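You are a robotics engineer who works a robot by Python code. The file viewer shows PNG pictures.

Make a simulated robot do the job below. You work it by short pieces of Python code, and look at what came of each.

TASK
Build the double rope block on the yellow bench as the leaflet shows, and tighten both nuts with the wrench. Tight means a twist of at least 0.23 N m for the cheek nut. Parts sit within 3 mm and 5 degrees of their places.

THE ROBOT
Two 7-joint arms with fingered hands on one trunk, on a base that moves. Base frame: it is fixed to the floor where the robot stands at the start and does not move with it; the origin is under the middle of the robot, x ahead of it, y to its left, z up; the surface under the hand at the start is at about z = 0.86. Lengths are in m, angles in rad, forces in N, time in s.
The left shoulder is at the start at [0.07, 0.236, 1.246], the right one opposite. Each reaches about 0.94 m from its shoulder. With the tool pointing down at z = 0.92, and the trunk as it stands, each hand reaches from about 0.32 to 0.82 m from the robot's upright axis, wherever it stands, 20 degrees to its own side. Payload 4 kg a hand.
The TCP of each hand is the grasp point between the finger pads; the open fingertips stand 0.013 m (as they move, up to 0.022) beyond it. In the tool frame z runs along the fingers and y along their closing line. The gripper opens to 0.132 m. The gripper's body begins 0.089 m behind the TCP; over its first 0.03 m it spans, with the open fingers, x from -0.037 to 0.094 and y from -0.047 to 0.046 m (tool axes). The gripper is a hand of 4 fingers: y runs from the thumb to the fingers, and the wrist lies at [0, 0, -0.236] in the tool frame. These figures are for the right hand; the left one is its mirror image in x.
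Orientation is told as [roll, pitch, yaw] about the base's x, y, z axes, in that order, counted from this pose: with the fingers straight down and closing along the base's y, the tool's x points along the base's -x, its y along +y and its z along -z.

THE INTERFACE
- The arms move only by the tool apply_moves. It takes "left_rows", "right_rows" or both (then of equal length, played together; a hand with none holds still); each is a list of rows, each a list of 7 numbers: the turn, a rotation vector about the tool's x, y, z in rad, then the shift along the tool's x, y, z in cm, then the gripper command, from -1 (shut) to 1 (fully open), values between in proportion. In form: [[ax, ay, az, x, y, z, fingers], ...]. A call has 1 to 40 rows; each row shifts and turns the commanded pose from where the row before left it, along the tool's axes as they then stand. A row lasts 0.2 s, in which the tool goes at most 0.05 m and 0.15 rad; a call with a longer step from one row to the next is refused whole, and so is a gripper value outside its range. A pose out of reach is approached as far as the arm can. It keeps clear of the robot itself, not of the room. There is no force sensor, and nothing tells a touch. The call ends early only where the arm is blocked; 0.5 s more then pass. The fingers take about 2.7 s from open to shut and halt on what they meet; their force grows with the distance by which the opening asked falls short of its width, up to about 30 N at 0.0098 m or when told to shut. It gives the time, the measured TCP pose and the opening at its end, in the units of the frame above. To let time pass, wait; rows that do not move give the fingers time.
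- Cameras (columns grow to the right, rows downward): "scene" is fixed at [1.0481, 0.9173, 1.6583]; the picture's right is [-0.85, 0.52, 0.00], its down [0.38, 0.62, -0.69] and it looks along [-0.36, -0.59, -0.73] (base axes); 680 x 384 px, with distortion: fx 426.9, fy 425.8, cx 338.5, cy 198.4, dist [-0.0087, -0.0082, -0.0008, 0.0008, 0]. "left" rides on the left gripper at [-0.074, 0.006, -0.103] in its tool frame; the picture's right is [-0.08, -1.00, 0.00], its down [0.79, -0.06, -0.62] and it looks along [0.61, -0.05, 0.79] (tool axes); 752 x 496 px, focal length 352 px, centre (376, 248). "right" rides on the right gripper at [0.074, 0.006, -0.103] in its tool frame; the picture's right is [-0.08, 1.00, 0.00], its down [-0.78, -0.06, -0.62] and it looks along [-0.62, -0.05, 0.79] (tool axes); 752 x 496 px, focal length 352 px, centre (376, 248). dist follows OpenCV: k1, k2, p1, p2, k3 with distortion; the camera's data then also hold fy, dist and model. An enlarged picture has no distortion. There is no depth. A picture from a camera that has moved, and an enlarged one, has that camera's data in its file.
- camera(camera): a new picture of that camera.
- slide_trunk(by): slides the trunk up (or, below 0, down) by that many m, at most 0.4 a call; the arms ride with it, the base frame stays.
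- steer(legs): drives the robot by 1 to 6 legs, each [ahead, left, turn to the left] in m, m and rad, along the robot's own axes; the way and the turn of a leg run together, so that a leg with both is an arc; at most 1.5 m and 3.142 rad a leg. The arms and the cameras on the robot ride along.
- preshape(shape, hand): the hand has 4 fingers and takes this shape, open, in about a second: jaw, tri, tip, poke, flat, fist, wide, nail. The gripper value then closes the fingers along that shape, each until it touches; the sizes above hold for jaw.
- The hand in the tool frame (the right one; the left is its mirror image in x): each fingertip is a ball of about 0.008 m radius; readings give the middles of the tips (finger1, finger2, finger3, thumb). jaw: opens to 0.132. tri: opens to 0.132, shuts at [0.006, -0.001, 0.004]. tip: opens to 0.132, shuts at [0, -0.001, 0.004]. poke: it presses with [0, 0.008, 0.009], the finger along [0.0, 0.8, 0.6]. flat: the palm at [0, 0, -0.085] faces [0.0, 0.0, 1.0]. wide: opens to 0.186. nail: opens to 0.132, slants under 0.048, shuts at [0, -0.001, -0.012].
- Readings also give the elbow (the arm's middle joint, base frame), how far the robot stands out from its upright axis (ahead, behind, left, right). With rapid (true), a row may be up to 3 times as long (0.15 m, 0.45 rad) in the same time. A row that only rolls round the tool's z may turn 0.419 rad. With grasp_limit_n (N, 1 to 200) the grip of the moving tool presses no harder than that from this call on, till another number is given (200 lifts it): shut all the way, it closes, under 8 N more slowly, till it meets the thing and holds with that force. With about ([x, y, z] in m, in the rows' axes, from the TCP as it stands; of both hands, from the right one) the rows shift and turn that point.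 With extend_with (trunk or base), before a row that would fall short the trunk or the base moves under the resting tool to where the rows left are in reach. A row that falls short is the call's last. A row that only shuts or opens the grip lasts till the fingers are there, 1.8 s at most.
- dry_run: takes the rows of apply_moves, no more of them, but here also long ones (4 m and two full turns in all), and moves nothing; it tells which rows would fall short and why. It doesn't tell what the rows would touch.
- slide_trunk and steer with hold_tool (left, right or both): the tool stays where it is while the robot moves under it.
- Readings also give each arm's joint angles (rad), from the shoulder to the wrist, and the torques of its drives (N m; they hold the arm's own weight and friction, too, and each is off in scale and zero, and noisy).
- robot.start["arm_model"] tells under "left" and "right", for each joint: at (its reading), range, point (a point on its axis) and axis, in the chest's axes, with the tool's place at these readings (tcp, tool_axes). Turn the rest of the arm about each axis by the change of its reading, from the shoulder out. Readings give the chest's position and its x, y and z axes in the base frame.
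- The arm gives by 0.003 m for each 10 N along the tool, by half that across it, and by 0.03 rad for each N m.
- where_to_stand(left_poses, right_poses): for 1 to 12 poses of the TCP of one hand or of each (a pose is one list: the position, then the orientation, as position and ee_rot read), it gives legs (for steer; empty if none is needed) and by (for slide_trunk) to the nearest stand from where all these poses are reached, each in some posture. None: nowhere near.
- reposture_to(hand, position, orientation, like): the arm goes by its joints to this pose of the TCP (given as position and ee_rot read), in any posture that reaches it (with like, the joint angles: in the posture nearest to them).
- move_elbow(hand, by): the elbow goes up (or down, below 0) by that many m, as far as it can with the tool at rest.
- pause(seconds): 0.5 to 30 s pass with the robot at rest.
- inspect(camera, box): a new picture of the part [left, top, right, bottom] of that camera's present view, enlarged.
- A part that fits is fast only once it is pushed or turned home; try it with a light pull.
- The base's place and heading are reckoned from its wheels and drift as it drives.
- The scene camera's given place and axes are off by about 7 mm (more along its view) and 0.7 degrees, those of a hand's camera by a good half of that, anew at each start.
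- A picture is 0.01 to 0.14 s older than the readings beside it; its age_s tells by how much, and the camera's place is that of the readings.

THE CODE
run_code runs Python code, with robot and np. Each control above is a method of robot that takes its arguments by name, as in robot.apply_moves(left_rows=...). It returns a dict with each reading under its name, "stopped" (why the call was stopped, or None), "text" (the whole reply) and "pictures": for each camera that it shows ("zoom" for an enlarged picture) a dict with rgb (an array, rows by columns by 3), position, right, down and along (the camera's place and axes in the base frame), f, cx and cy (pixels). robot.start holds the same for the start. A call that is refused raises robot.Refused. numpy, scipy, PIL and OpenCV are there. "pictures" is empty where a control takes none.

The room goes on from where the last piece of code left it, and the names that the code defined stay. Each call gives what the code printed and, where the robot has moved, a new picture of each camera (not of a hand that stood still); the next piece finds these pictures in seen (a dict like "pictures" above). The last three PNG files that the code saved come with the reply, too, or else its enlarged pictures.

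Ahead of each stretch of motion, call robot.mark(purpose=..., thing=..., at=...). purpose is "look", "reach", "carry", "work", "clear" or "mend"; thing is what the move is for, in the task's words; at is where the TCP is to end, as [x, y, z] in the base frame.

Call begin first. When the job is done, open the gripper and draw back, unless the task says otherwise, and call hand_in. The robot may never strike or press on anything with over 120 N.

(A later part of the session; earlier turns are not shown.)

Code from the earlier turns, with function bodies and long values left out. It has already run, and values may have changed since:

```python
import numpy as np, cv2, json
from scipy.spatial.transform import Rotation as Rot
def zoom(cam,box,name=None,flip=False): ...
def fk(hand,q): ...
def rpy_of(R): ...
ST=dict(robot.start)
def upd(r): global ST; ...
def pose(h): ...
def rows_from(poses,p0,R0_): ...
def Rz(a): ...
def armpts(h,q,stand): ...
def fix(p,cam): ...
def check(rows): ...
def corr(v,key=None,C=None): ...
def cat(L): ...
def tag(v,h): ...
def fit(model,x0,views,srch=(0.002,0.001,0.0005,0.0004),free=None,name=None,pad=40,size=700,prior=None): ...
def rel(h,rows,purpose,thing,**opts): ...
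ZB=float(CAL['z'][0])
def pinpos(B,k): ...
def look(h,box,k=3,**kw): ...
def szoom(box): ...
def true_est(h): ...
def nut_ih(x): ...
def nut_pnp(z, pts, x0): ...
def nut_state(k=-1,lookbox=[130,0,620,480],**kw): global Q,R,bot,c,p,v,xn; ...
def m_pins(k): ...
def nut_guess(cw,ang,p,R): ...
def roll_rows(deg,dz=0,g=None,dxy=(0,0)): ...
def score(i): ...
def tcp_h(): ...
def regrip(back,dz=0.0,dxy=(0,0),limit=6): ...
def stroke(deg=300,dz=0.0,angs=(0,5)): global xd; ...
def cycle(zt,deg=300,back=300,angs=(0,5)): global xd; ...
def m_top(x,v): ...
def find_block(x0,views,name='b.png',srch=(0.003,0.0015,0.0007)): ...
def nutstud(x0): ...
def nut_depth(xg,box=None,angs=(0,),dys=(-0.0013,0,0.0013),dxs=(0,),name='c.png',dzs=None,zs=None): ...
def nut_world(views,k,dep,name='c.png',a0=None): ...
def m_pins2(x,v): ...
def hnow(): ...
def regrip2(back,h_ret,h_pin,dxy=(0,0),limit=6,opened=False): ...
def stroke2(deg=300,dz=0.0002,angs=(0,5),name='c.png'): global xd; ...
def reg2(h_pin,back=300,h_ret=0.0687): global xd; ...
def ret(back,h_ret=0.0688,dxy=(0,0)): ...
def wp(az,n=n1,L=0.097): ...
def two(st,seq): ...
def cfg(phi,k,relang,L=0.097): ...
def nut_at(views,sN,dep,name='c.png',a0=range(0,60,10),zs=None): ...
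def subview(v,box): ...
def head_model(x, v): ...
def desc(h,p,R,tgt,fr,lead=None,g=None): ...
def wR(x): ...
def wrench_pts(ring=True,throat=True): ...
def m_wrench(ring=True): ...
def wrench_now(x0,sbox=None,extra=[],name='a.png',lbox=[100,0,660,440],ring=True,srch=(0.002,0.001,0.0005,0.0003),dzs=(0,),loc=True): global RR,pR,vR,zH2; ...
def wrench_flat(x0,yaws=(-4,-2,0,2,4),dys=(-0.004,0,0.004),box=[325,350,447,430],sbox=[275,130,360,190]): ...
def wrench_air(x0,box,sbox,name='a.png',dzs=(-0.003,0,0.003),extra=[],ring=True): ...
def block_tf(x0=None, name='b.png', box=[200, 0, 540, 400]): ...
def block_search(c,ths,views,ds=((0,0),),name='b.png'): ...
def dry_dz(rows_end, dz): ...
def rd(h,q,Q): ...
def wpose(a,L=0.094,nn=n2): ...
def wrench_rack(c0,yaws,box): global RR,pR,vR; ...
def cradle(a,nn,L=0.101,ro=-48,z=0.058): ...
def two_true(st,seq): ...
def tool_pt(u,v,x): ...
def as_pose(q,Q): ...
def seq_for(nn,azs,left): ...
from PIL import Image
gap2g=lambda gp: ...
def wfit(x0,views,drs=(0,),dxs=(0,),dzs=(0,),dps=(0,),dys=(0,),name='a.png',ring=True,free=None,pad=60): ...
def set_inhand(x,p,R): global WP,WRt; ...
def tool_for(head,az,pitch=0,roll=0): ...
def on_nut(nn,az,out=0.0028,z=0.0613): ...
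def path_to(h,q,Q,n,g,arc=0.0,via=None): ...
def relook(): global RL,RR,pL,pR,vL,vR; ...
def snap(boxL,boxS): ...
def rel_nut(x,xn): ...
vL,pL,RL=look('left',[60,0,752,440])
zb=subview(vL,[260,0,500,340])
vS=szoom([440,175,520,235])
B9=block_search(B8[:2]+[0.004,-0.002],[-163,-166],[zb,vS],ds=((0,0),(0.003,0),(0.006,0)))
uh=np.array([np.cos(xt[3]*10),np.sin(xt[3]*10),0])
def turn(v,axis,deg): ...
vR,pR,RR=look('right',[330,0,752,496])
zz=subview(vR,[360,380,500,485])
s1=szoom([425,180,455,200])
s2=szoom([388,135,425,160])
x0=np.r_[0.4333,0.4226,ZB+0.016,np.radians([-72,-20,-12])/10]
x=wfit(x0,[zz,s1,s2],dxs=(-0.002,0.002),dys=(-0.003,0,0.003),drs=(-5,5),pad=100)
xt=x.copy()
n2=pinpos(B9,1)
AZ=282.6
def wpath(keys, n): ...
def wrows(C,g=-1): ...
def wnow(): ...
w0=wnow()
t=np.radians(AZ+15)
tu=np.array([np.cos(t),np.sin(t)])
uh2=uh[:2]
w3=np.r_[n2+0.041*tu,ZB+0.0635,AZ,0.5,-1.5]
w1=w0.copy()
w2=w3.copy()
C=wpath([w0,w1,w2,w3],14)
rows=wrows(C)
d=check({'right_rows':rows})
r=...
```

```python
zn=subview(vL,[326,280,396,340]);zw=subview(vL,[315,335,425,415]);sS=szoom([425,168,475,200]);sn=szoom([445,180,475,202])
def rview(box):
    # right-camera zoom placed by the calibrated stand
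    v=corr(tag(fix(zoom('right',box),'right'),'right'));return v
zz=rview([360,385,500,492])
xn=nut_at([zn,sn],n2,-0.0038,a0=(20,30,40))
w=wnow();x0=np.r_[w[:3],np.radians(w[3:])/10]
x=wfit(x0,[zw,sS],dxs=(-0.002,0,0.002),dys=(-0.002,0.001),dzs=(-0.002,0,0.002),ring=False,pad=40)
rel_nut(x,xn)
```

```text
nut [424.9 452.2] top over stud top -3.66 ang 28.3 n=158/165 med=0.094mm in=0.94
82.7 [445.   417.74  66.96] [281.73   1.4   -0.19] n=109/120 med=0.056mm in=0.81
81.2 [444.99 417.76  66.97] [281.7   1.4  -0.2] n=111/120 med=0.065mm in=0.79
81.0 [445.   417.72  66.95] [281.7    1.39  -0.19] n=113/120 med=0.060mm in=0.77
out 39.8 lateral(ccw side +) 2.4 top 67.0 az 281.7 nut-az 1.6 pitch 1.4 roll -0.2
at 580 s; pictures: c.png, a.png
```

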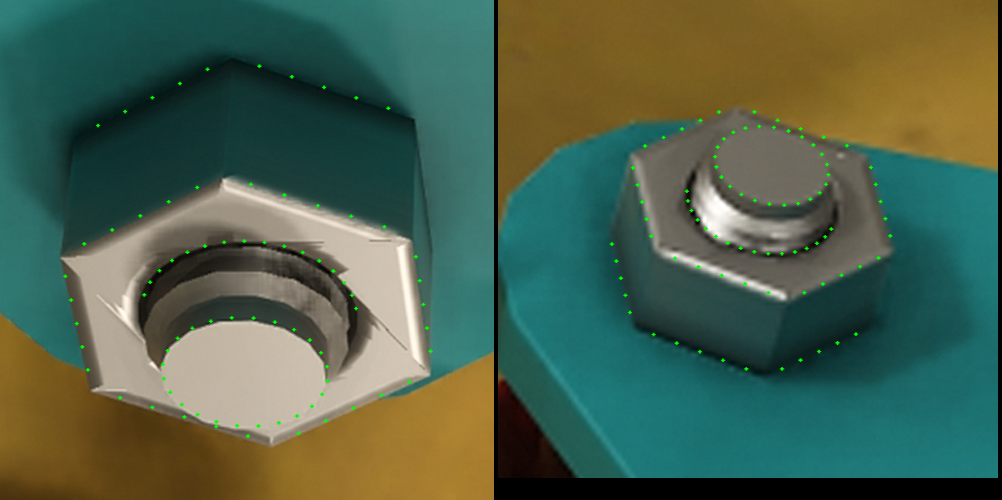

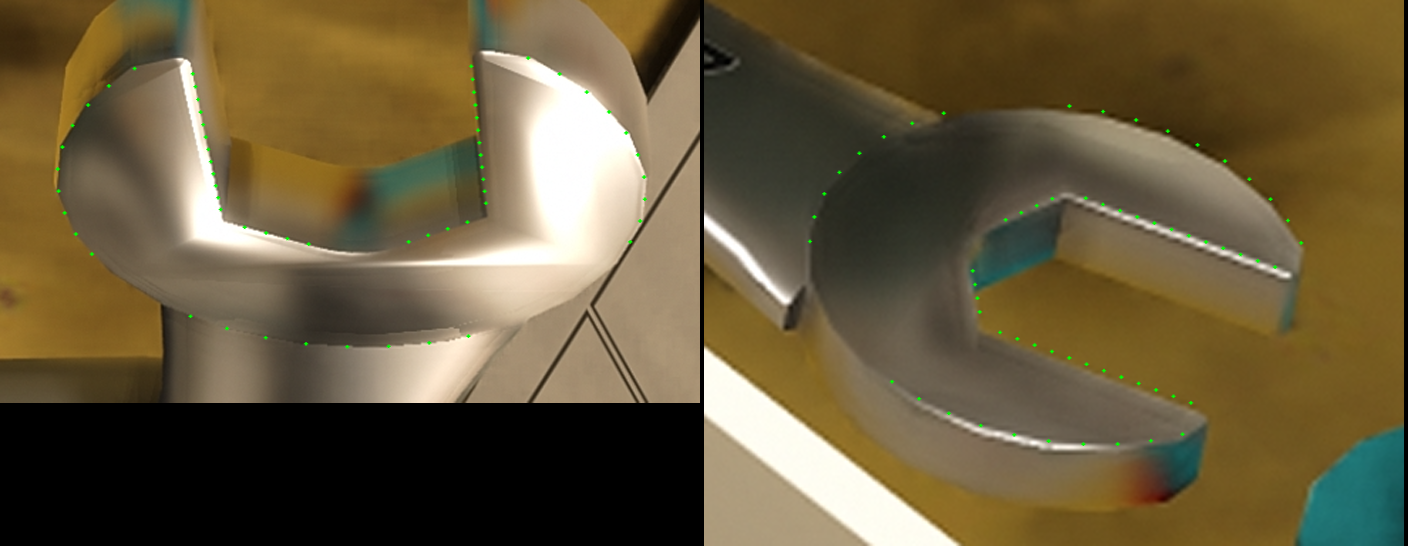

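```python
def nut_free(views,xn):
    def wrap(x0):
        m=nutstud([x0[0],x0[1],x0[2]+x0[3],x0[3],x0[4]]);return lambda x,v:m([x[0],x[1],x[2]+x[3],x[3],x[4]],v)
    x,i=fit(wrap(xn),xn,views,free=[0,1,2,3,4],srch=(0.0006,0.0003,0.00025),prior=[.003,.003,.003,.0008,.02])
    print('nut',np.round((x[:3]-[0,0,ZB])*1000,2),round(x[3]*1000,2),round(float(np.degrees(x[4]*10))%60,1),i);return x
xnf=nut_free([zn,sn],xn)
x=wfit(x,[zw,sS],ring=False,pad=40)
rel_nut(x,xnf)
x3=wfit(x,[zz],ring=False,pad=40,dxs=(-0.002,0,0.002),dzs=(-0.002,0,0.002),name='b.png')
```

```text
nut [424.92 452.12  65.44] -3.82 28.3 n=158/165 med=0.076mm in=0.87
70.1 [444.95 417.61  66.62] [281.01   0.53   0.63] n=114/120 med=0.120mm in=0.72
out 39.8 lateral(ccw side +) 2.9 top 66.6 az 281.0 nut-az 2.2 pitch 0.5 roll 0.6
52.5 [443.88 416.42  66.34] [281.06   1.52   0.07] n=58/60 med=0.038mm in=0.97
52.5 [443.9  416.51  66.31] [281.08   1.52   0.07] n=58/60 med=0.038mm in=0.97
52.4 [443.88 416.42  66.34] [281.17   1.53   0.05] n=58/60 med=0.039mm in=0.97
at 580 s; pictures: a.png, b.png
```

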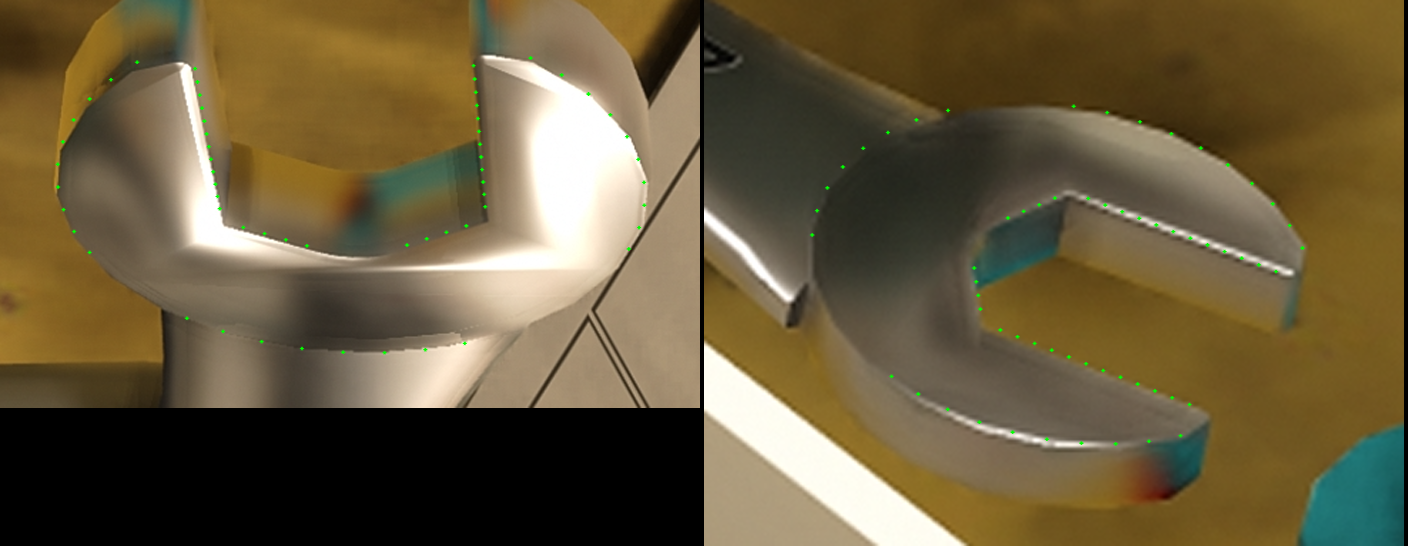

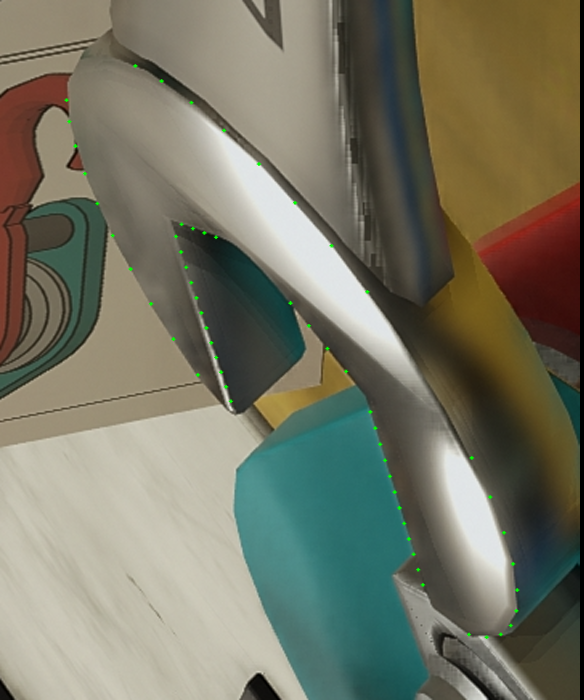

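```python
xn2=xnf.copy();xw=np.r_[0.44497,0.41768,ZB+0.0667,np.radians([281.3,1.2,0.1])/10]
set_inhand(xw,*true_est('right'));AZ=283.3
def wkey(nn,az,out,top,pitch=0.8,roll=-0.5,lat=0.0):
    t=np.radians(az+15);return np.r_[np.array(nn[:2])+out*np.array([np.cos(t),np.sin(t)])+lat*np.array([-np.sin(t),np.cos(t)]),ZB+top,az,pitch,roll]
C=wpath([wnow(),wkey(xn2,AZ,0.036,0.062),wkey(xn2,AZ,0.0228,0.062)],6)
rows=wrows(C);d=check({'right_rows':rows});print(d)
def meas(x0,bL,bS,nut=None,**kw):
    global zw,sS
    zw=subview(vL,bL);sS=szoom(bS)
    x=wfit(x0,[zw,sS],ring=False,pad=60,**kw)
    if nut is not None: rel_nut(x,nut)
    return x
w2x=lambda w:np.r_[w[:3],np.radians(w[3:])/10]
if 'every row' in d:
    r=rel('right',rows,'carry','wrench');print(wnow())
    x=meas(w2x(wnow()),[315,300,415,385],[432,172,478,202],xn2,dxs=(-0.001,0.001),dzs=(-0.001,0.001))
```

```text
head top in tool [-89.8  10.1 -25.5]
every row is in reach
left [0.4021 0.5187 0.9338] [  1.09   0.   108.17] gap 0.0378 q [1.517, 0.321, -2.042, 1.307, -1.087, 0.086, -0.243] elb [0.229, 0.7048, 1.3802]
right [0.4763 0.3544 0.9143] [-50.94  -0.97 100.9 ] gap 0.0002 q [1.234, 0.379, -2.082, 1.531, -0.094, -0.897, -1.114] elb [0.2036, 0.0501, 1.2882]
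t 581.6 stopped None chest [-0.1682, 0.3832, 1.4125] base [-0.1746, 0.3835, 0.008]
[[0.0228, 0.0027, 0.0039], [-0.0002, 0.0082, 0.0054], [-0.0237, 0.0019, 0.0037], [0.0, -0.001, 0.0018]]
[  0.4369   0.4326   0.924  283.248    0.9256  -0.1435]
106.8 [436.25 431.81  62.29] [283.65   0.89  -0.37] n=119/120 med=0.063mm in=0.95
106.3 [436.25 431.82  62.3 ] [283.68   0.91  -0.41] n=119/120 med=0.067mm in=0.95
105.4 [436.25 431.82  62.3 ] [283.66   0.9   -0.38] n=119/120 med=0.065mm in=0.94
out 23.2 lateral(ccw side +) 0.2 top 62.3 az 283.6 nut-az -0.4 pitch 0.9 roll -0.4
at 582 s; pictures: scene, right, a.png
```

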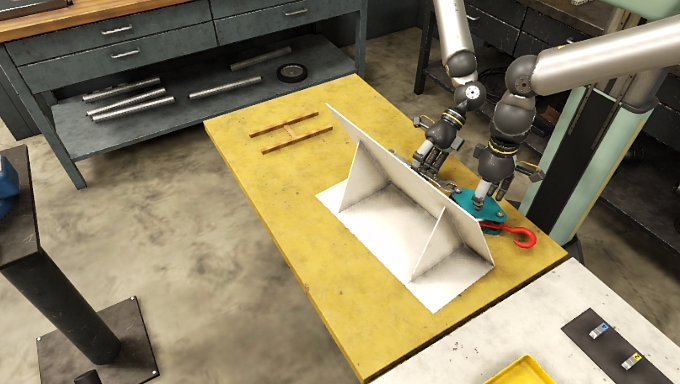

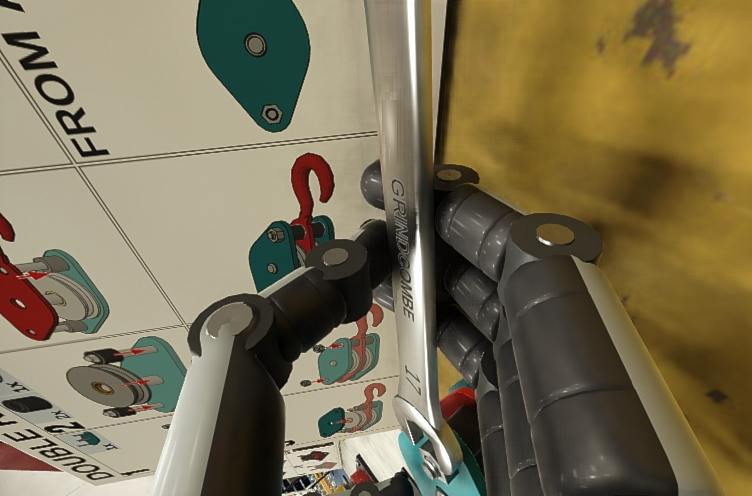

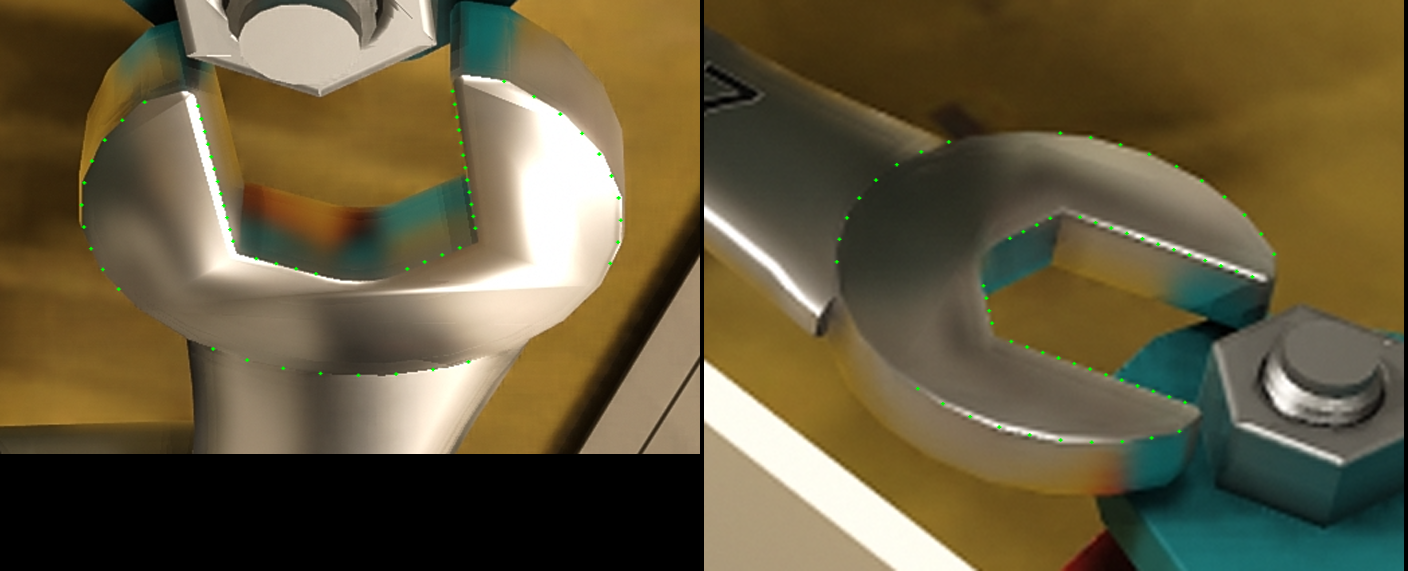

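```python
xw=x.copy();set_inhand(xw,*true_est('right'))
C=np.array([wkey(xn2,AZ,o,tp) for o,tp in [(0.0218,0.0621),(0.0198,0.062),(0.017,0.0618),(0.013,0.0616),(0.0085,0.0614),(0.0045,0.0612),(0.0022,0.0611),(0.0015,0.0611)]])
rows=wrows(C);d=check({'right_rows':rows});print(d)
if 'every row' in d:
    r=rel('right',rows,'carry','wrench');print(wnow());print(ST['right_joint torques'])
    x=meas(w2x(wkey(xn2,AZ,0.003,0.0612)),[310,275,410,360],[438,175,484,205],xn2,dys=(0,0.003))
```

```text
head top in tool [-89.1  10.8 -25.9]
every row is in reach
left [0.4021 0.5185 0.9338] [  1.09   0.   108.17] gap 0.0378 q [1.517, 0.321, -2.042, 1.307, -1.087, 0.086, -0.243] elb [0.229, 0.7048, 1.3802]
right [0.4643 0.3721 0.9126] [-50.48  -0.46 101.01] gap 0.0002 q [1.213, 0.346, -2.059, 1.532, -0.127, -0.939, -1.103] elb [0.2054, 0.0585, 1.2819]
t 583.4 stopped None chest [-0.1682, 0.3831, 1.4125] base [-0.1746, 0.3835, 0.008]
[[0.0228, 0.0027, 0.0039], [-0.0002, 0.0082, 0.0054], [-0.0237, 0.0019, 0.0037], [0.0, -0.001, 0.0018]]
[  0.4243   0.4496   0.9215 283.761    0.4026  -0.8624]
[19.56, -2.98, 9.1, 6.77, 1.7, -0.43, -0.16]
71.2 [426.33 449.16  60.55] [282.94  -0.06   0.29] n=98/120 med=0.072mm in=0.80
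70.8 [426.34 449.14  60.53] [283.    -0.11   0.19] n=96/120 med=0.060mm in=0.80
out 3.3 lateral(ccw side +) -0.1 top 60.5 az 282.9 nut-az 0.3 pitch -0.1 roll 0.3
at 583 s; pictures: scene, right, a.png
```

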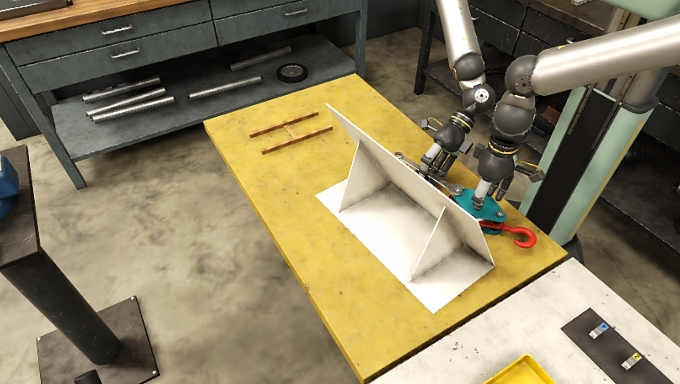

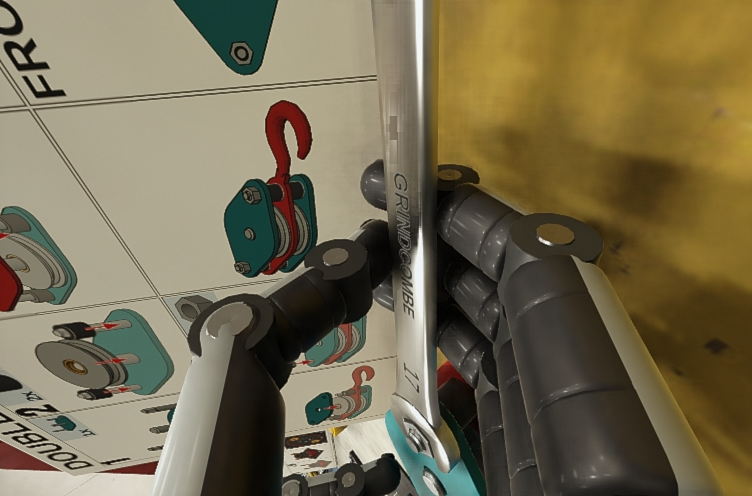

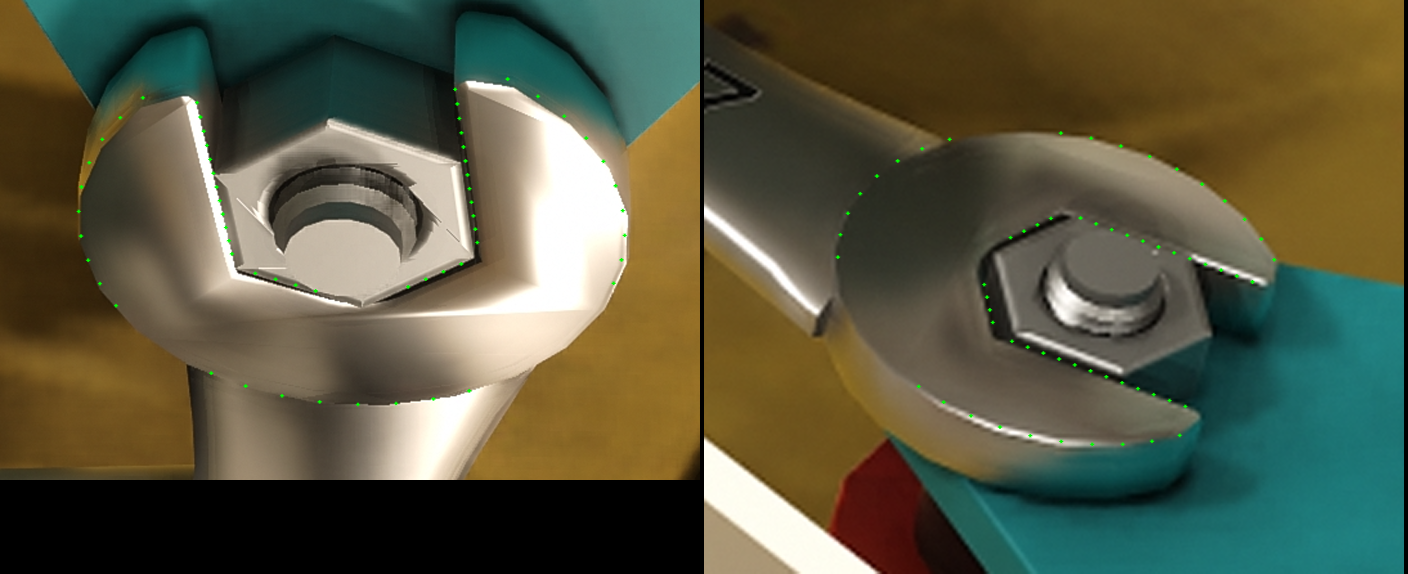

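```python
xw=x.copy()
TQ=[]
def tq(n=6,label=''):
    L=[ST['right_joint torques']]
    for k in range(n):
        upd(robot.pause(seconds=0.5));L.append(ST['right_joint torques'])
    L=np.array(L);TQ.append((label,np.array(ST['right_joint angles']),L,np.array(ST['right_fingertips']),true_est('right')))
    print(label,'first',L[0],'mean',np.round(L[1:].mean(0),3),'sd',np.round(L[1:].std(0),3));return L
L=tq(6,'home');print(L)
print(robot.start['arm_model']['right'])
print(ST['chest axes'])
```

```text
home first [19.56 -2.98  9.1   6.77  1.7  -0.43 -0.16] mean [19.895 -2.51   9.563  6.978  1.598 -0.475 -0.178] sd [0.333 0.126 0.207 0.199 0.032 0.024 0.047]
[[19.56 -2.98  9.1   6.77  1.7  -0.43 -0.16]
 [20.56 -2.52  9.4   7.33  1.57 -0.5  -0.16]
 [19.62 -2.24  9.4   6.69  1.56 -0.48 -0.19]
 [19.79 -2.52  9.57  6.96  1.58 -0.51 -0.14]
 [19.92 -2.61  9.69  6.83  1.6  -0.45 -0.22]
 [19.53 -2.61  9.95  6.99  1.64 -0.46 -0.25]
 [19.95 -2.56  9.37  7.07  1.64 -0.45 -0.11]]
{'at': [2.10679, -0.04992, -1.8586, 1.24285, -1.45997, 0.60423, 1.24808], 'range': [[-1.15192, 2.96706], [-0.40143, 2.56563], [-2.56563, 2.56563], [0.03491, 2.51327], [-1.46608, 1.46608], [-2.00713, 2.00713], [-3.00197, 3.00197]], 'point': [[0.0665, -0.1646, 0.0002], [0.0665, -0.2379, 0.0], [0.1558, -0.2328, 0.0534], [0.3675, -0.1908, 0.1697], [0.4971, 0.0595, 0.1633], [0.5396, 0.0455, 0.0989], [0.5399, 0.0456, 0.0439]], 'axis': [[0.0, -1.0, -0.0019], [0.5132, 0.0016, -0.8583], [0.8572, 0.0489, 0.5126], [-0.5042, 0.282, 0.8162], [0.7778, -0.2624, 0.5711], [0.3172, 0.9483, 0.0038], [0.0046, 0.0024, -1.0]], 'slides': [False, False, False, False, False, False, False], 'tcp': [0.5407, 0.0461, -0.1375], 'tool_axes': [[-1.0, 0.0001, -0.0046], [0.0001, 1.0, 0.0024], [0.0046, 0.0024, -1.0]]}
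[[1.0, 0.0066, -0.0044], [-0.0066, 1.0, -0.0001], [0.0044, 0.0001, 1.0]]
at 586 s; pictures: scene
```

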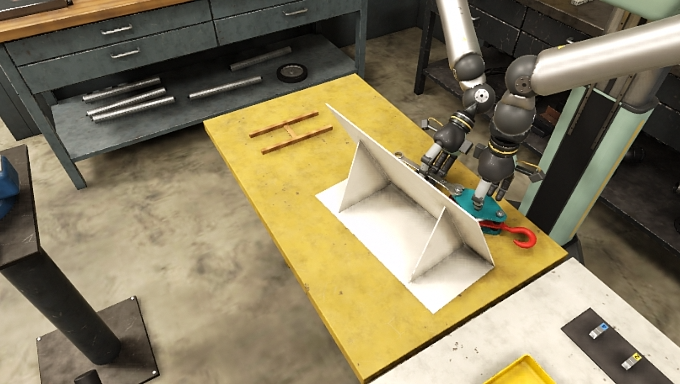

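```python
def stroke_rows(nn,deg,n,shift=(0,0,0)):
    pt,Rt=true_est('right');p,R=pose('right');c=np.r_[nn[:2],0];poses=[]
    for k in range(1,n+1):
        s=k/n;f=s*s*(3-2*s) if n>2 else s;Z=Rz(-np.radians(deg*f))
        poses.append((*rd('right',c+Z@(pt-c)+np.array(shift)*f,Z@Rt),-1))
    return rows_from(poses,p,R)
def state(x0,B0,name='a.png'):
    global zw,sS,zb,vS
    zw=subview(vL,[295,275,410,360]);sS=szoom([438,175,484,205]);zb=subview(vL,[260,0,500,340]);vS=szoom([440,175,520,235])
    x=wfit(x0,[zw,sS],ring=False,pad=60,name=name)
    B=find_block(B0,[zb,vS],name=None);print('wrench az rel block %.1f'%((np.degrees(x[3]*10-B[2]*10))%360));return x,B
def turned(x,nn,deg):
    c=np.r_[nn[:2],0];y=x.copy();y[:3]=c+Rz(-np.radians(deg))@(x[:3]-c);y[3]-=np.radians(deg)/10;return y
xw,B9=state(xw,B9)
rows=stroke_rows(xn2,8,4);d=check({'right_rows':rows});print(d)
if 'every row' in d:
    r=rel('right',rows,'work','cheek nut');tq(4,'8')
    xw,B10=state(turned(xw,xn2,7),B9)
```

```text
72.5 [426.35 449.18  60.6 ] [283.01  -0.01   0.25] n=96/120 med=0.062mm in=0.82
block [410.7 506.4] -164.9 n=245/304 med=0.207mm in=0.47
wrench az rel block 87.9
every row is in reach
left [0.4021 0.5188 0.9338] [  1.09   0.   108.23] gap 0.0378 q [1.517, 0.321, -2.042, 1.307, -1.087, 0.086, -0.243] elb [0.229, 0.7048, 1.3802]
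right [0.4518 0.3669 0.9126] [-50.36  -0.63  92.48] gap 0.0002 q [1.134, 0.335, -1.946, 1.545, -0.227, -1.1, -1.025] elb [0.1997, 0.0609, 1.2588]
t 587.6 stopped None chest [-0.1682, 0.3834, 1.4125] base [-0.1746, 0.3835, 0.008]
[[0.0228, 0.0027, 0.0039], [-0.0002, 0.0082, 0.0054], [-0.0237, 0.0019, 0.0037], [0.0, -0.001, 0.0018]]
8 first [18.78 -3.18  9.12  7.18  1.22 -0.66 -0.17] mean [19.035 -2.38   9.218  7.488  1.255 -0.605 -0.178] sd [0.234 0.363 0.193 0.223 0.03  0.05  0.018]
65.8 [425.86 448.68  60.62] [275.19   0.07   0.7 ] n=102/120 med=0.107mm in=0.75
block [410.7 506.2] -164.8 n=246/304 med=0.188mm in=0.52
wrench az rel block 80.0
at 590 s; pictures: scene, right, a.png
```

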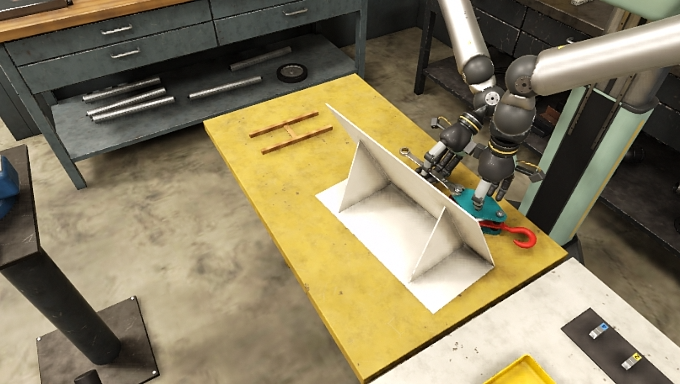

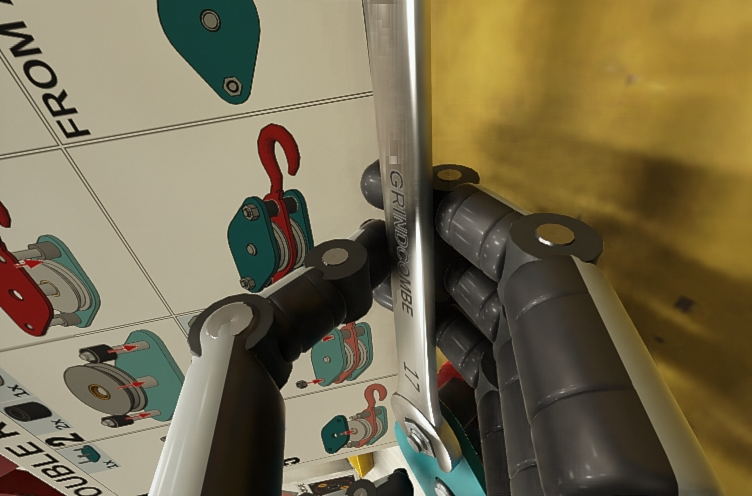

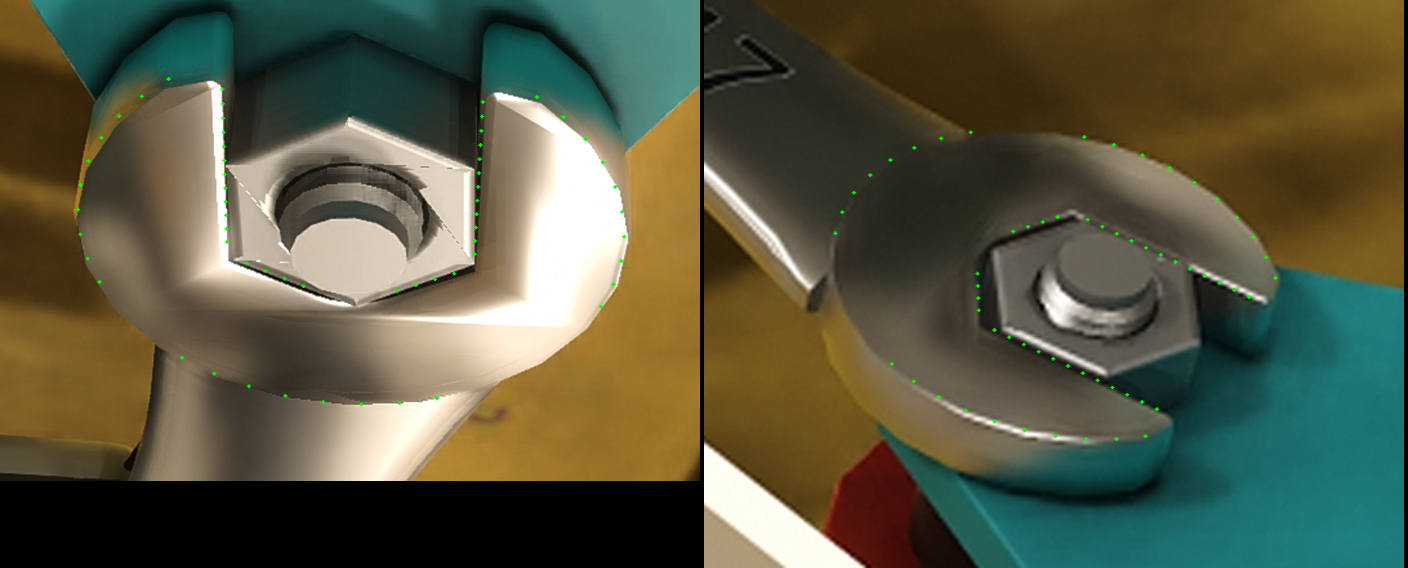

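```python
def sens(q):
    t,R,pp,ax=fk('right',q)
    zt=R[:,2];f=-np.r_[zt[:2],0];f/=np.linalg.norm(f)
    A=np.array([a@np.cross(t-p,f) for a,p in zip(ax,pp)])
    G=[np.array([a@np.cross(c-p,[0,0,1]) for a,p in zip(ax,pp)]) for c in (t-0.12*zt,t-0.12*zt+0.05*R[:,0],t)]
    return A,G
for lab,q,L,ft,_ in TQ:
    A,G=sens(q);print(lab,'A',np.round(A,3),'G',np.round(G[0],3),np.round(L[1:].mean(0),2))
rows=stroke_rows(xn2,8,4);d=check({'right_rows':rows});print(d)
if 'every row' in d:
    r=rel('right',rows,'work','cheek nut');tq(4,'16')
    xw,B10=state(turned(xw,xn2,7),B9)
    A,G=sens(TQ[-1][1]);print('A',np.round(A,3),'G',np.round(G[0],3))
```

```text
home A [-0.487 -0.067 -0.284  0.324 -0.124  0.065  0.   ] G [ 0.476 -0.071  0.34   0.061  0.103 -0.04  -0.   ] [19.9  -2.51  9.56  6.98  1.6  -0.48 -0.18]
8 A [-0.495 -0.161 -0.257  0.34  -0.101  0.075  0.   ] G [ 0.462 -0.089  0.332  0.093  0.088 -0.046 -0.   ] [19.04 -2.38  9.22  7.49  1.25 -0.61 -0.18]
every row is in reach
left [0.4015 0.5201 0.935 ] [  1.09   0.   108.23] gap 0.0378 q [1.517, 0.321, -2.042, 1.307, -1.087, 0.087, -0.243] elb [0.229, 0.7048, 1.3802]
right [0.4388 0.3638 0.9128] [-50.42  -0.4   84.68] gap 0.0002 q [1.042, 0.314, -1.826, 1.534, -0.3, -1.248, -0.977] elb [0.1838, 0.0726, 1.2368]
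t 590.7 stopped None chest [-0.1683, 0.385, 1.412] base [-0.1746, 0.3835, 0.008]
[[0.0229, 0.0031, 0.0028], [-0.0002, 0.0082, 0.0054], [-0.0229, 0.0008, 0.0043], [0.0, -0.001, 0.0018]]
16 first [17.65 -3.01  8.88  8.93  1.2  -0.77 -0.21] mean [18.222 -3.032  9.078  8.172  1.095 -0.702 -0.185] sd [0.353 0.201 0.328 0.244 0.039 0.072 0.026]
67.2 [425.51 448.35  60.67] [266.81   0.88   0.39] n=104/120 med=0.087mm in=0.73
block [410.7 506.1] -164.9 n=253/304 med=0.196mm in=0.51
wrench az rel block 71.7
A [-0.494 -0.248 -0.238  0.341 -0.08   0.082  0.   ] G [ 0.45  -0.111  0.32   0.126  0.075 -0.05  -0.   ]
at 593 s; pictures: scene, right, a.png
```

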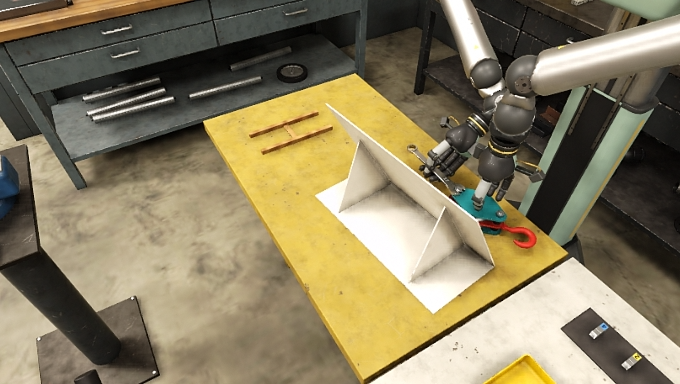

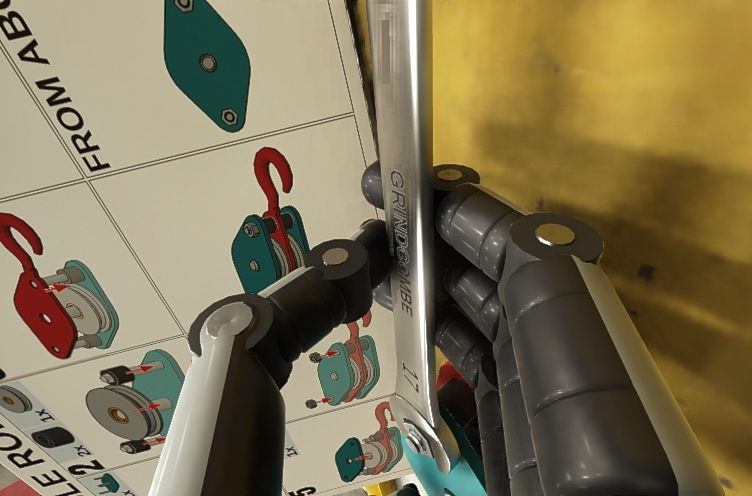

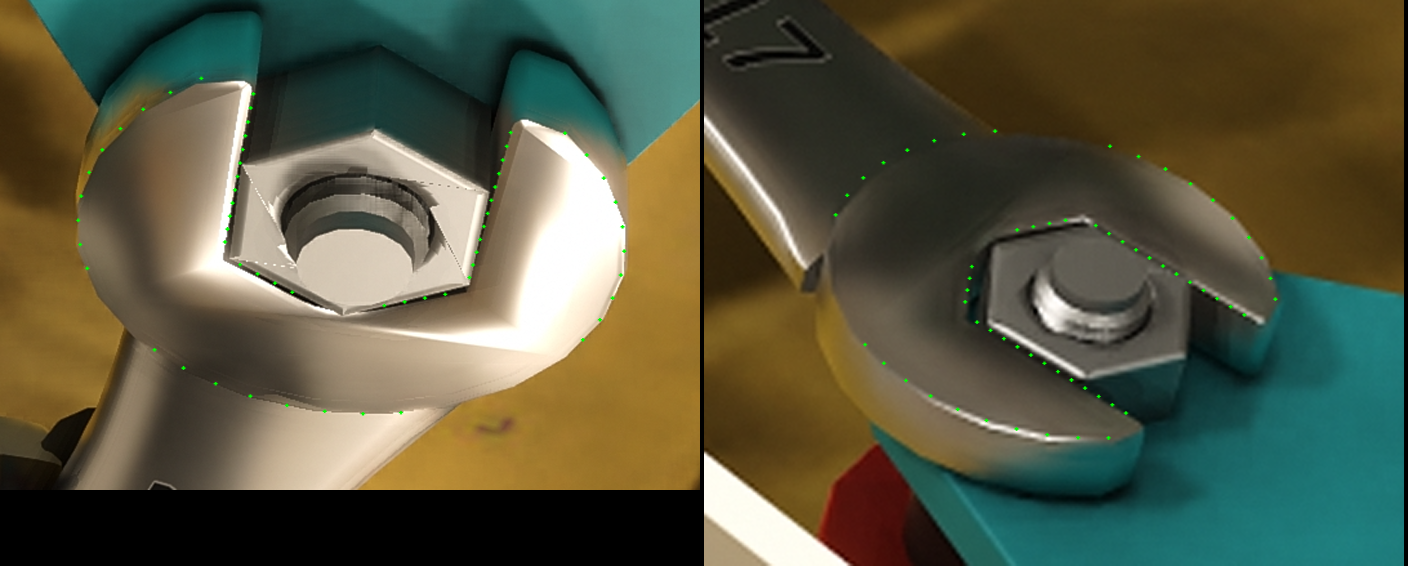

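```python
def step(deg,lab,n=4,k=4):
    global xw,B10
    rows=stroke_rows(xn2,deg,n);d=check({'right_rows':rows});print(d)
    if 'every row' in d:
        r=rel('right',rows,'work','cheek nut');tq(k,lab)
        xw,B10=state(turned(xw,xn2,deg*0.9),B10)
        for lab,q,L,ft,_ in TQ[-4:]:
            A,G=sens(q);m=L.mean(0);print(lab,'A',np.round(A[:6],3),'res',np.round((m-13*G[0])[:6],2))
step(8,'24')
```

```text
every row is in reach
left [0.4014 0.5201 0.9351] [  1.09   0.   108.23] gap 0.0378 q [1.517, 0.321, -2.042, 1.307, -1.087, 0.087, -0.244] elb [0.229, 0.7048, 1.3802]
right [0.4272 0.3628 0.9103] [-50.42  -0.69  76.6 ] gap 0.0002 q [0.946, 0.278, -1.707, 1.51, -0.337, -1.389, -0.951] elb [0.1741, 0.0835, 1.2109]
t 593.8 stopped None chest [-0.1684, 0.385, 1.412] base [-0.1746, 0.3835, 0.008]
[[0.0229, 0.0031, 0.0028], [-0.0002, 0.0082, 0.0054], [-0.0229, 0.0008, 0.0043], [0.0, -0.001, 0.0018]]
24 first [17.69 -4.08  8.55  8.99  1.11 -0.53 -0.15] mean [17.528 -4.445  8.745  9.64   1.052 -0.437 -0.178] sd [0.239 0.415 0.195 0.261 0.013 0.024 0.04 ]
75.7 [425.01 448.44  60.76] [259.63   1.17   0.23] n=107/120 med=0.099mm in=0.80
block [410.6 506.2] -165.0 n=241/304 med=0.172mm in=0.55
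wrench az rel block 64.7
home A [-0.487 -0.067 -0.284  0.324 -0.124  0.065] res [13.66 -1.65  5.08  6.15  0.28  0.05]
8 A [-0.495 -0.161 -0.257  0.34  -0.101  0.075] res [12.98 -1.38  4.88  6.21  0.11 -0.02]
16 A [-0.494 -0.248 -0.238  0.341 -0.08   0.082] res [12.25 -1.58  4.88  6.68  0.14 -0.07]
24 A [-0.484 -0.328 -0.227  0.333 -0.063  0.084] res [11.85 -2.61  4.79  7.45  0.24  0.21]
at 596 s; pictures: scene, right, a.png
```

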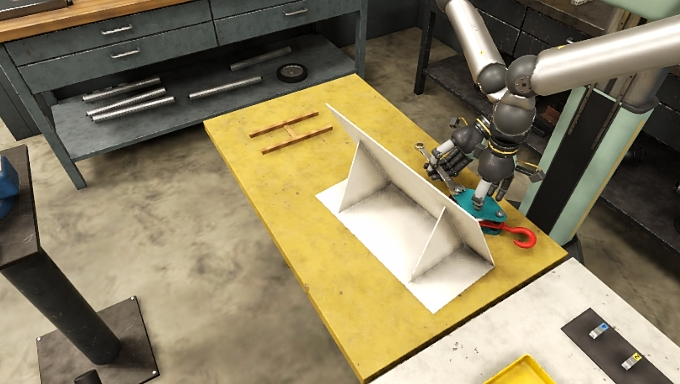

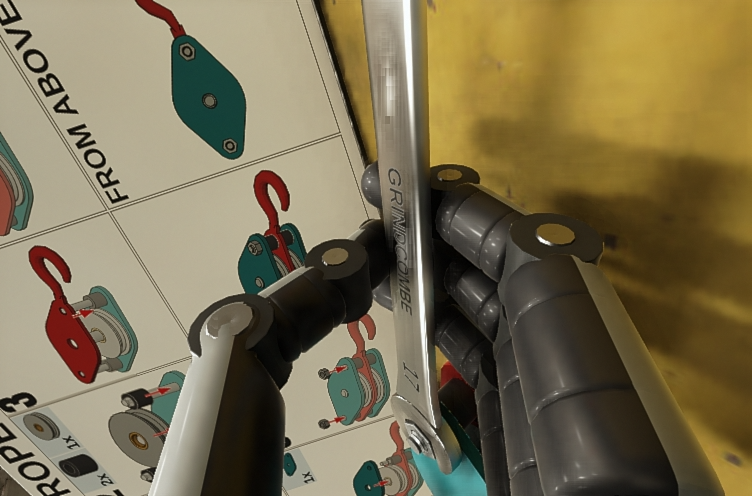

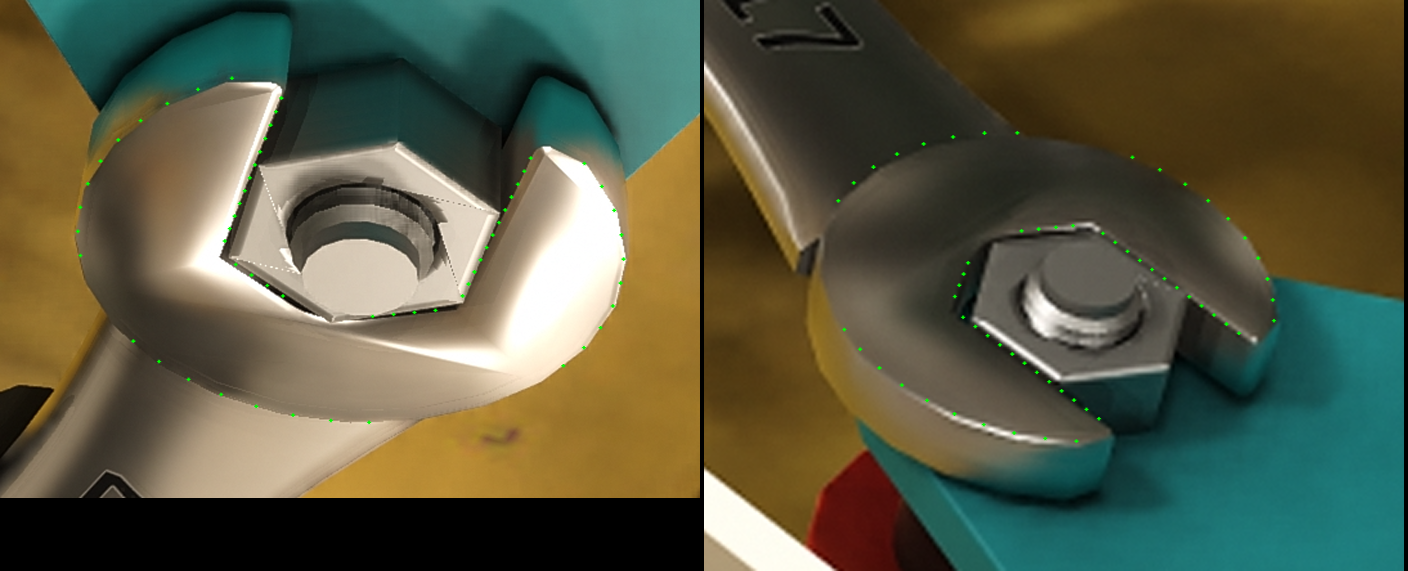

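```python
q=TQ[-1][1];t,R,pp,ax=fk('right',q)
def Jt(c): return np.array([np.cross(a,c-p) for a,p in zip(ax,pp)])
dt=np.array([0.3,-0.9,0,0.45,0.1,0.3,0.0]);wgt=1/np.array([0.3,0.3,0.2,0.25,0.04,0.04,0.03])
for nm,c in [('tcp',t),('palm',t-0.11*R[:,2]),('wrist',t-0.2*R[:,2])]:
    F,res,_,_=np.linalg.lstsq(Jt(c)*wgt[:,None],dt*wgt,rcond=None);print(nm,np.round(F,2),np.round(res,1))
print('f',np.round(-R[:2,2]/np.linalg.norm(R[:2,2]),2))
b=ST['robot x, y, heading'];st_=(b[0]+0.004,b[1],b[2],ST['chest position'][2]-1.245)
PRr=armpts('right',np.array(ST['right_joint angles']),st_);PLl=armpts('left',np.array(ST['left_joint angles']),st_)
print(np.round(PRr[3:],3),pose('right')[0]);print(np.round(PLl[3:],3),pose('left')[0])
def samp(P,t): 
    P=np.vstack([P[3:],t]);return np.vstack([np.linspace(P[i],P[i+1],20) for i in range(len(P)-1)])
a=samp(PRr,pose('right')[0]);c=samp(PLl,pose('left')[0]);D=np.linalg.norm(a[:,None]-c[None],axis=2);i,j=np.unravel_index(D.argmin(),D.shape);print(D.min(),a[i],c[j])
sS=szoom([420,70,560,230]);Image.fromarray(sS['rgb']).save('/tmp/s.png')
r=robot.camera(camera='left');Image.fromarray(r['pictures']['left']['rgb']).save('/tmp/l.png')
```

```text
tcp [ 0.43  1.42 -0.18] [1.3]
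palm [ 0.86  2.29 -0.85] [2.9]
wrist [ 1.54  4.1  -2.1 ] [24.5]
f [-0.97  0.22]
[[0.179 0.086 1.209]
 [0.253 0.338 1.108]
 [0.251 0.404 1.065]
 [0.293 0.395 1.03 ]] [0.4271 0.3628 0.9102]
[[0.235 0.706 1.382]
 [0.402 0.519 1.254]
 [0.407 0.522 1.175]
 [0.406 0.522 1.12 ]] [0.4015 0.5199 0.9351]
0.14730343873091503 [0.3706 0.3763 0.9607] [0.402  0.5201 0.9546]
at 596 s; pictures: s.png, l.png
```

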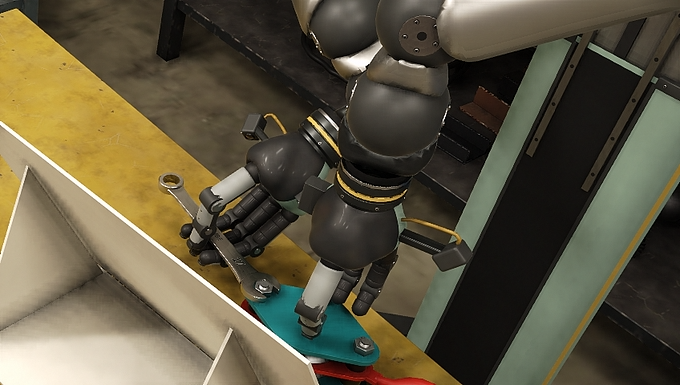

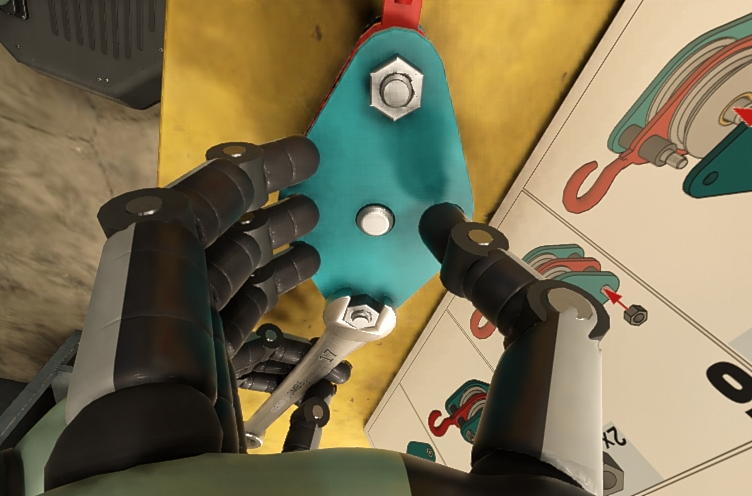

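```python
def gauge(samples,free,show_=True):
    # joint fit of arm weights, joint offsets and the force at the handle for every sample; free: labels known to carry no twist
    n=len(samples);rowsA=[];rowsb=[];NP=6+7
    sig=np.array([0.33,0.3,0.25,0.25,0.04,0.045,0.04]);fr=np.array([0.15,0.15,0.1,0.1,0.03,0.03,0.02])
    for k,(lab,q,L,ft,_) in enumerate(samples):
        t,R,pp,ax=fk('right',q);zt=R[:,2];f=-np.r_[zt[:2],0];f/=np.linalg.norm(f);e=np.cross([0,0,1],f);up=np.array([0,0,1.])
        def G(c,last): return np.array([a@np.cross(c-p,up)*(j<=last) for j,(a,p) in enumerate(zip(ax,pp))])*9.81
        c=t-0.02*zt
        M=np.zeros((7,NP+3*n));M[:,0]=G(pp[3],2);M[:,1]=G(pp[4],3);M[:,2]=G(pp[5],4);M[:,3]=G(t-0.13*zt,6);M[:,4]=G(t,6)-G(t-0.13*zt,6);M[:,5]=G(t+0.05*R[:,0],6)-G(t,6);M[:,6:13]=np.eye(7)
        for i,d in enumerate((f,e,up)): M[:,NP+3*k+i]=[a@np.cross(c-p,d) for a,p in zip(ax,pp)]
        s=np.sqrt(sig**2/len(L)+fr**2)*(2.5 if lab.startswith('home') else 1);rowsA.append(M/s[:,None]);rowsb.append(L.mean(0)/s)
    pr=[(3,2),(1.5,1),(0.7,0.5),(1.3,0.5),(0,0.3),(0,0.2)]+[(0,s) for s in (2,2,1.5,1.5,0.4,0.4,0.3)]
    for lab,*_ in samples: pr+=[(0.1,0.15) if lab in free else (2,10),(0,1.2),(0,0.5)]
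    P=np.diag([1/s for m,s in pr]);A=np.vstack(rowsA+[P]);b=np.concatenate(rowsb+[[m/s for m,s in pr]])
    x=np.linalg.lstsq(A,b,rcond=None)[0];sd=np.sqrt(np.diag(np.linalg.inv(A.T@A)))
    print('masses',np.round(x[:6],2),'chi2',round(float(((A@x-b)**2).sum()),1),'n',7*n)
    for k,(lab,*_) in enumerate(samples): print(lab,'F tang %.2f+-%.2f radial %.2f up %.2f -> T %.2f'%(x[NP+3*k],sd[NP+3*k],x[NP+3*k+1],x[NP+3*k+2],x[NP+3*k]*0.088))
    return x
_=gauge(TQ,['home','8','16'])
def step(deg,lab,n=4,k=4,free=[],shift=(0,0,0)):
    global xw,B10
    rows=stroke_rows(xn2,deg,n,shift);d=check({'right_rows':rows});print(d)
    if 'every row' in d:
        r=rel('right',rows,'work','cheek nut');tq(k,lab)
        xw,B10=state(turned(xw,xn2,deg*0.9),B10);gauge(TQ,free)
step(12,'36',5,4,['home','8','16'],shift=(0,-0.0007,0.001))
```

```text
masses [ 2.22  1.43  0.75  1.15 -0.09  0.05] chi2 15.1 n 28
home F tang 0.08+-0.15 radial -0.61 up 0.44 -> T 0.01
8 F tang 0.10+-0.14 radial 0.20 up -0.02 -> T 0.01
16 F tang 0.13+-0.14 radial 0.50 up -0.01 -> T 0.01
24 F tang 0.10+-0.50 radial -0.61 up -0.44 -> T 0.01
every row is in reach
left [0.4016 0.5203 0.935 ] [  1.09   0.   108.17] gap 0.0378 q [1.517, 0.321, -2.042, 1.307, -1.087, 0.087, -0.243] elb [0.229, 0.7048, 1.3802]
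right [0.4072 0.3626 0.912 ] [-50.48  -0.57  64.92] gap 0.0002 q [0.831, 0.204, -1.571, 1.456, -0.332, -1.585, -0.934] elb [0.1492, 0.1098, 1.1791]
t 597.1 stopped None chest [-0.1681, 0.3854, 1.412] base [-0.1746, 0.3835, 0.008]
[[0.0229, 0.0031, 0.0028], [-0.0002, 0.0082, 0.0054], [-0.0226, 0.001, 0.004], [0.0006, -0.0019, 0.0016]]
36 first [15.89 -5.54  7.65 10.22  0.82 -0.89 -0.13] mean [16.062 -4.812  7.772 10.2    0.752 -0.812 -0.188] sd [0.316 0.337 0.175 0.219 0.048 0.08  0.033]
79.5 [423.78 447.87  60.81] [248.45   0.33   0.09] n=97/120 med=0.059mm in=0.88
block [410.3 505.9] -165.4 n=240/304 med=0.236mm in=0.44
wrench az rel block 53.8
masses [ 2.57  1.28  0.7   1.17 -0.06  0.06] chi2 17.4 n 35
home F tang 0.07+-0.15 radial -0.75 up 0.43 -> T 0.01
8 F tang 0.10+-0.14 radial -0.01 up -0.01 -> T 0.01
16 F tang 0.13+-0.14 radial 0.23 up 0.03 -> T 0.01
24 F tang 0.16+-0.47 radial -0.92 up -0.31 -> T 0.01
36 F tang 0.90+-0.61 radial 1.28 up -0.18 -> T 0.08
at 599 s; pictures: scene, right, a.png
```

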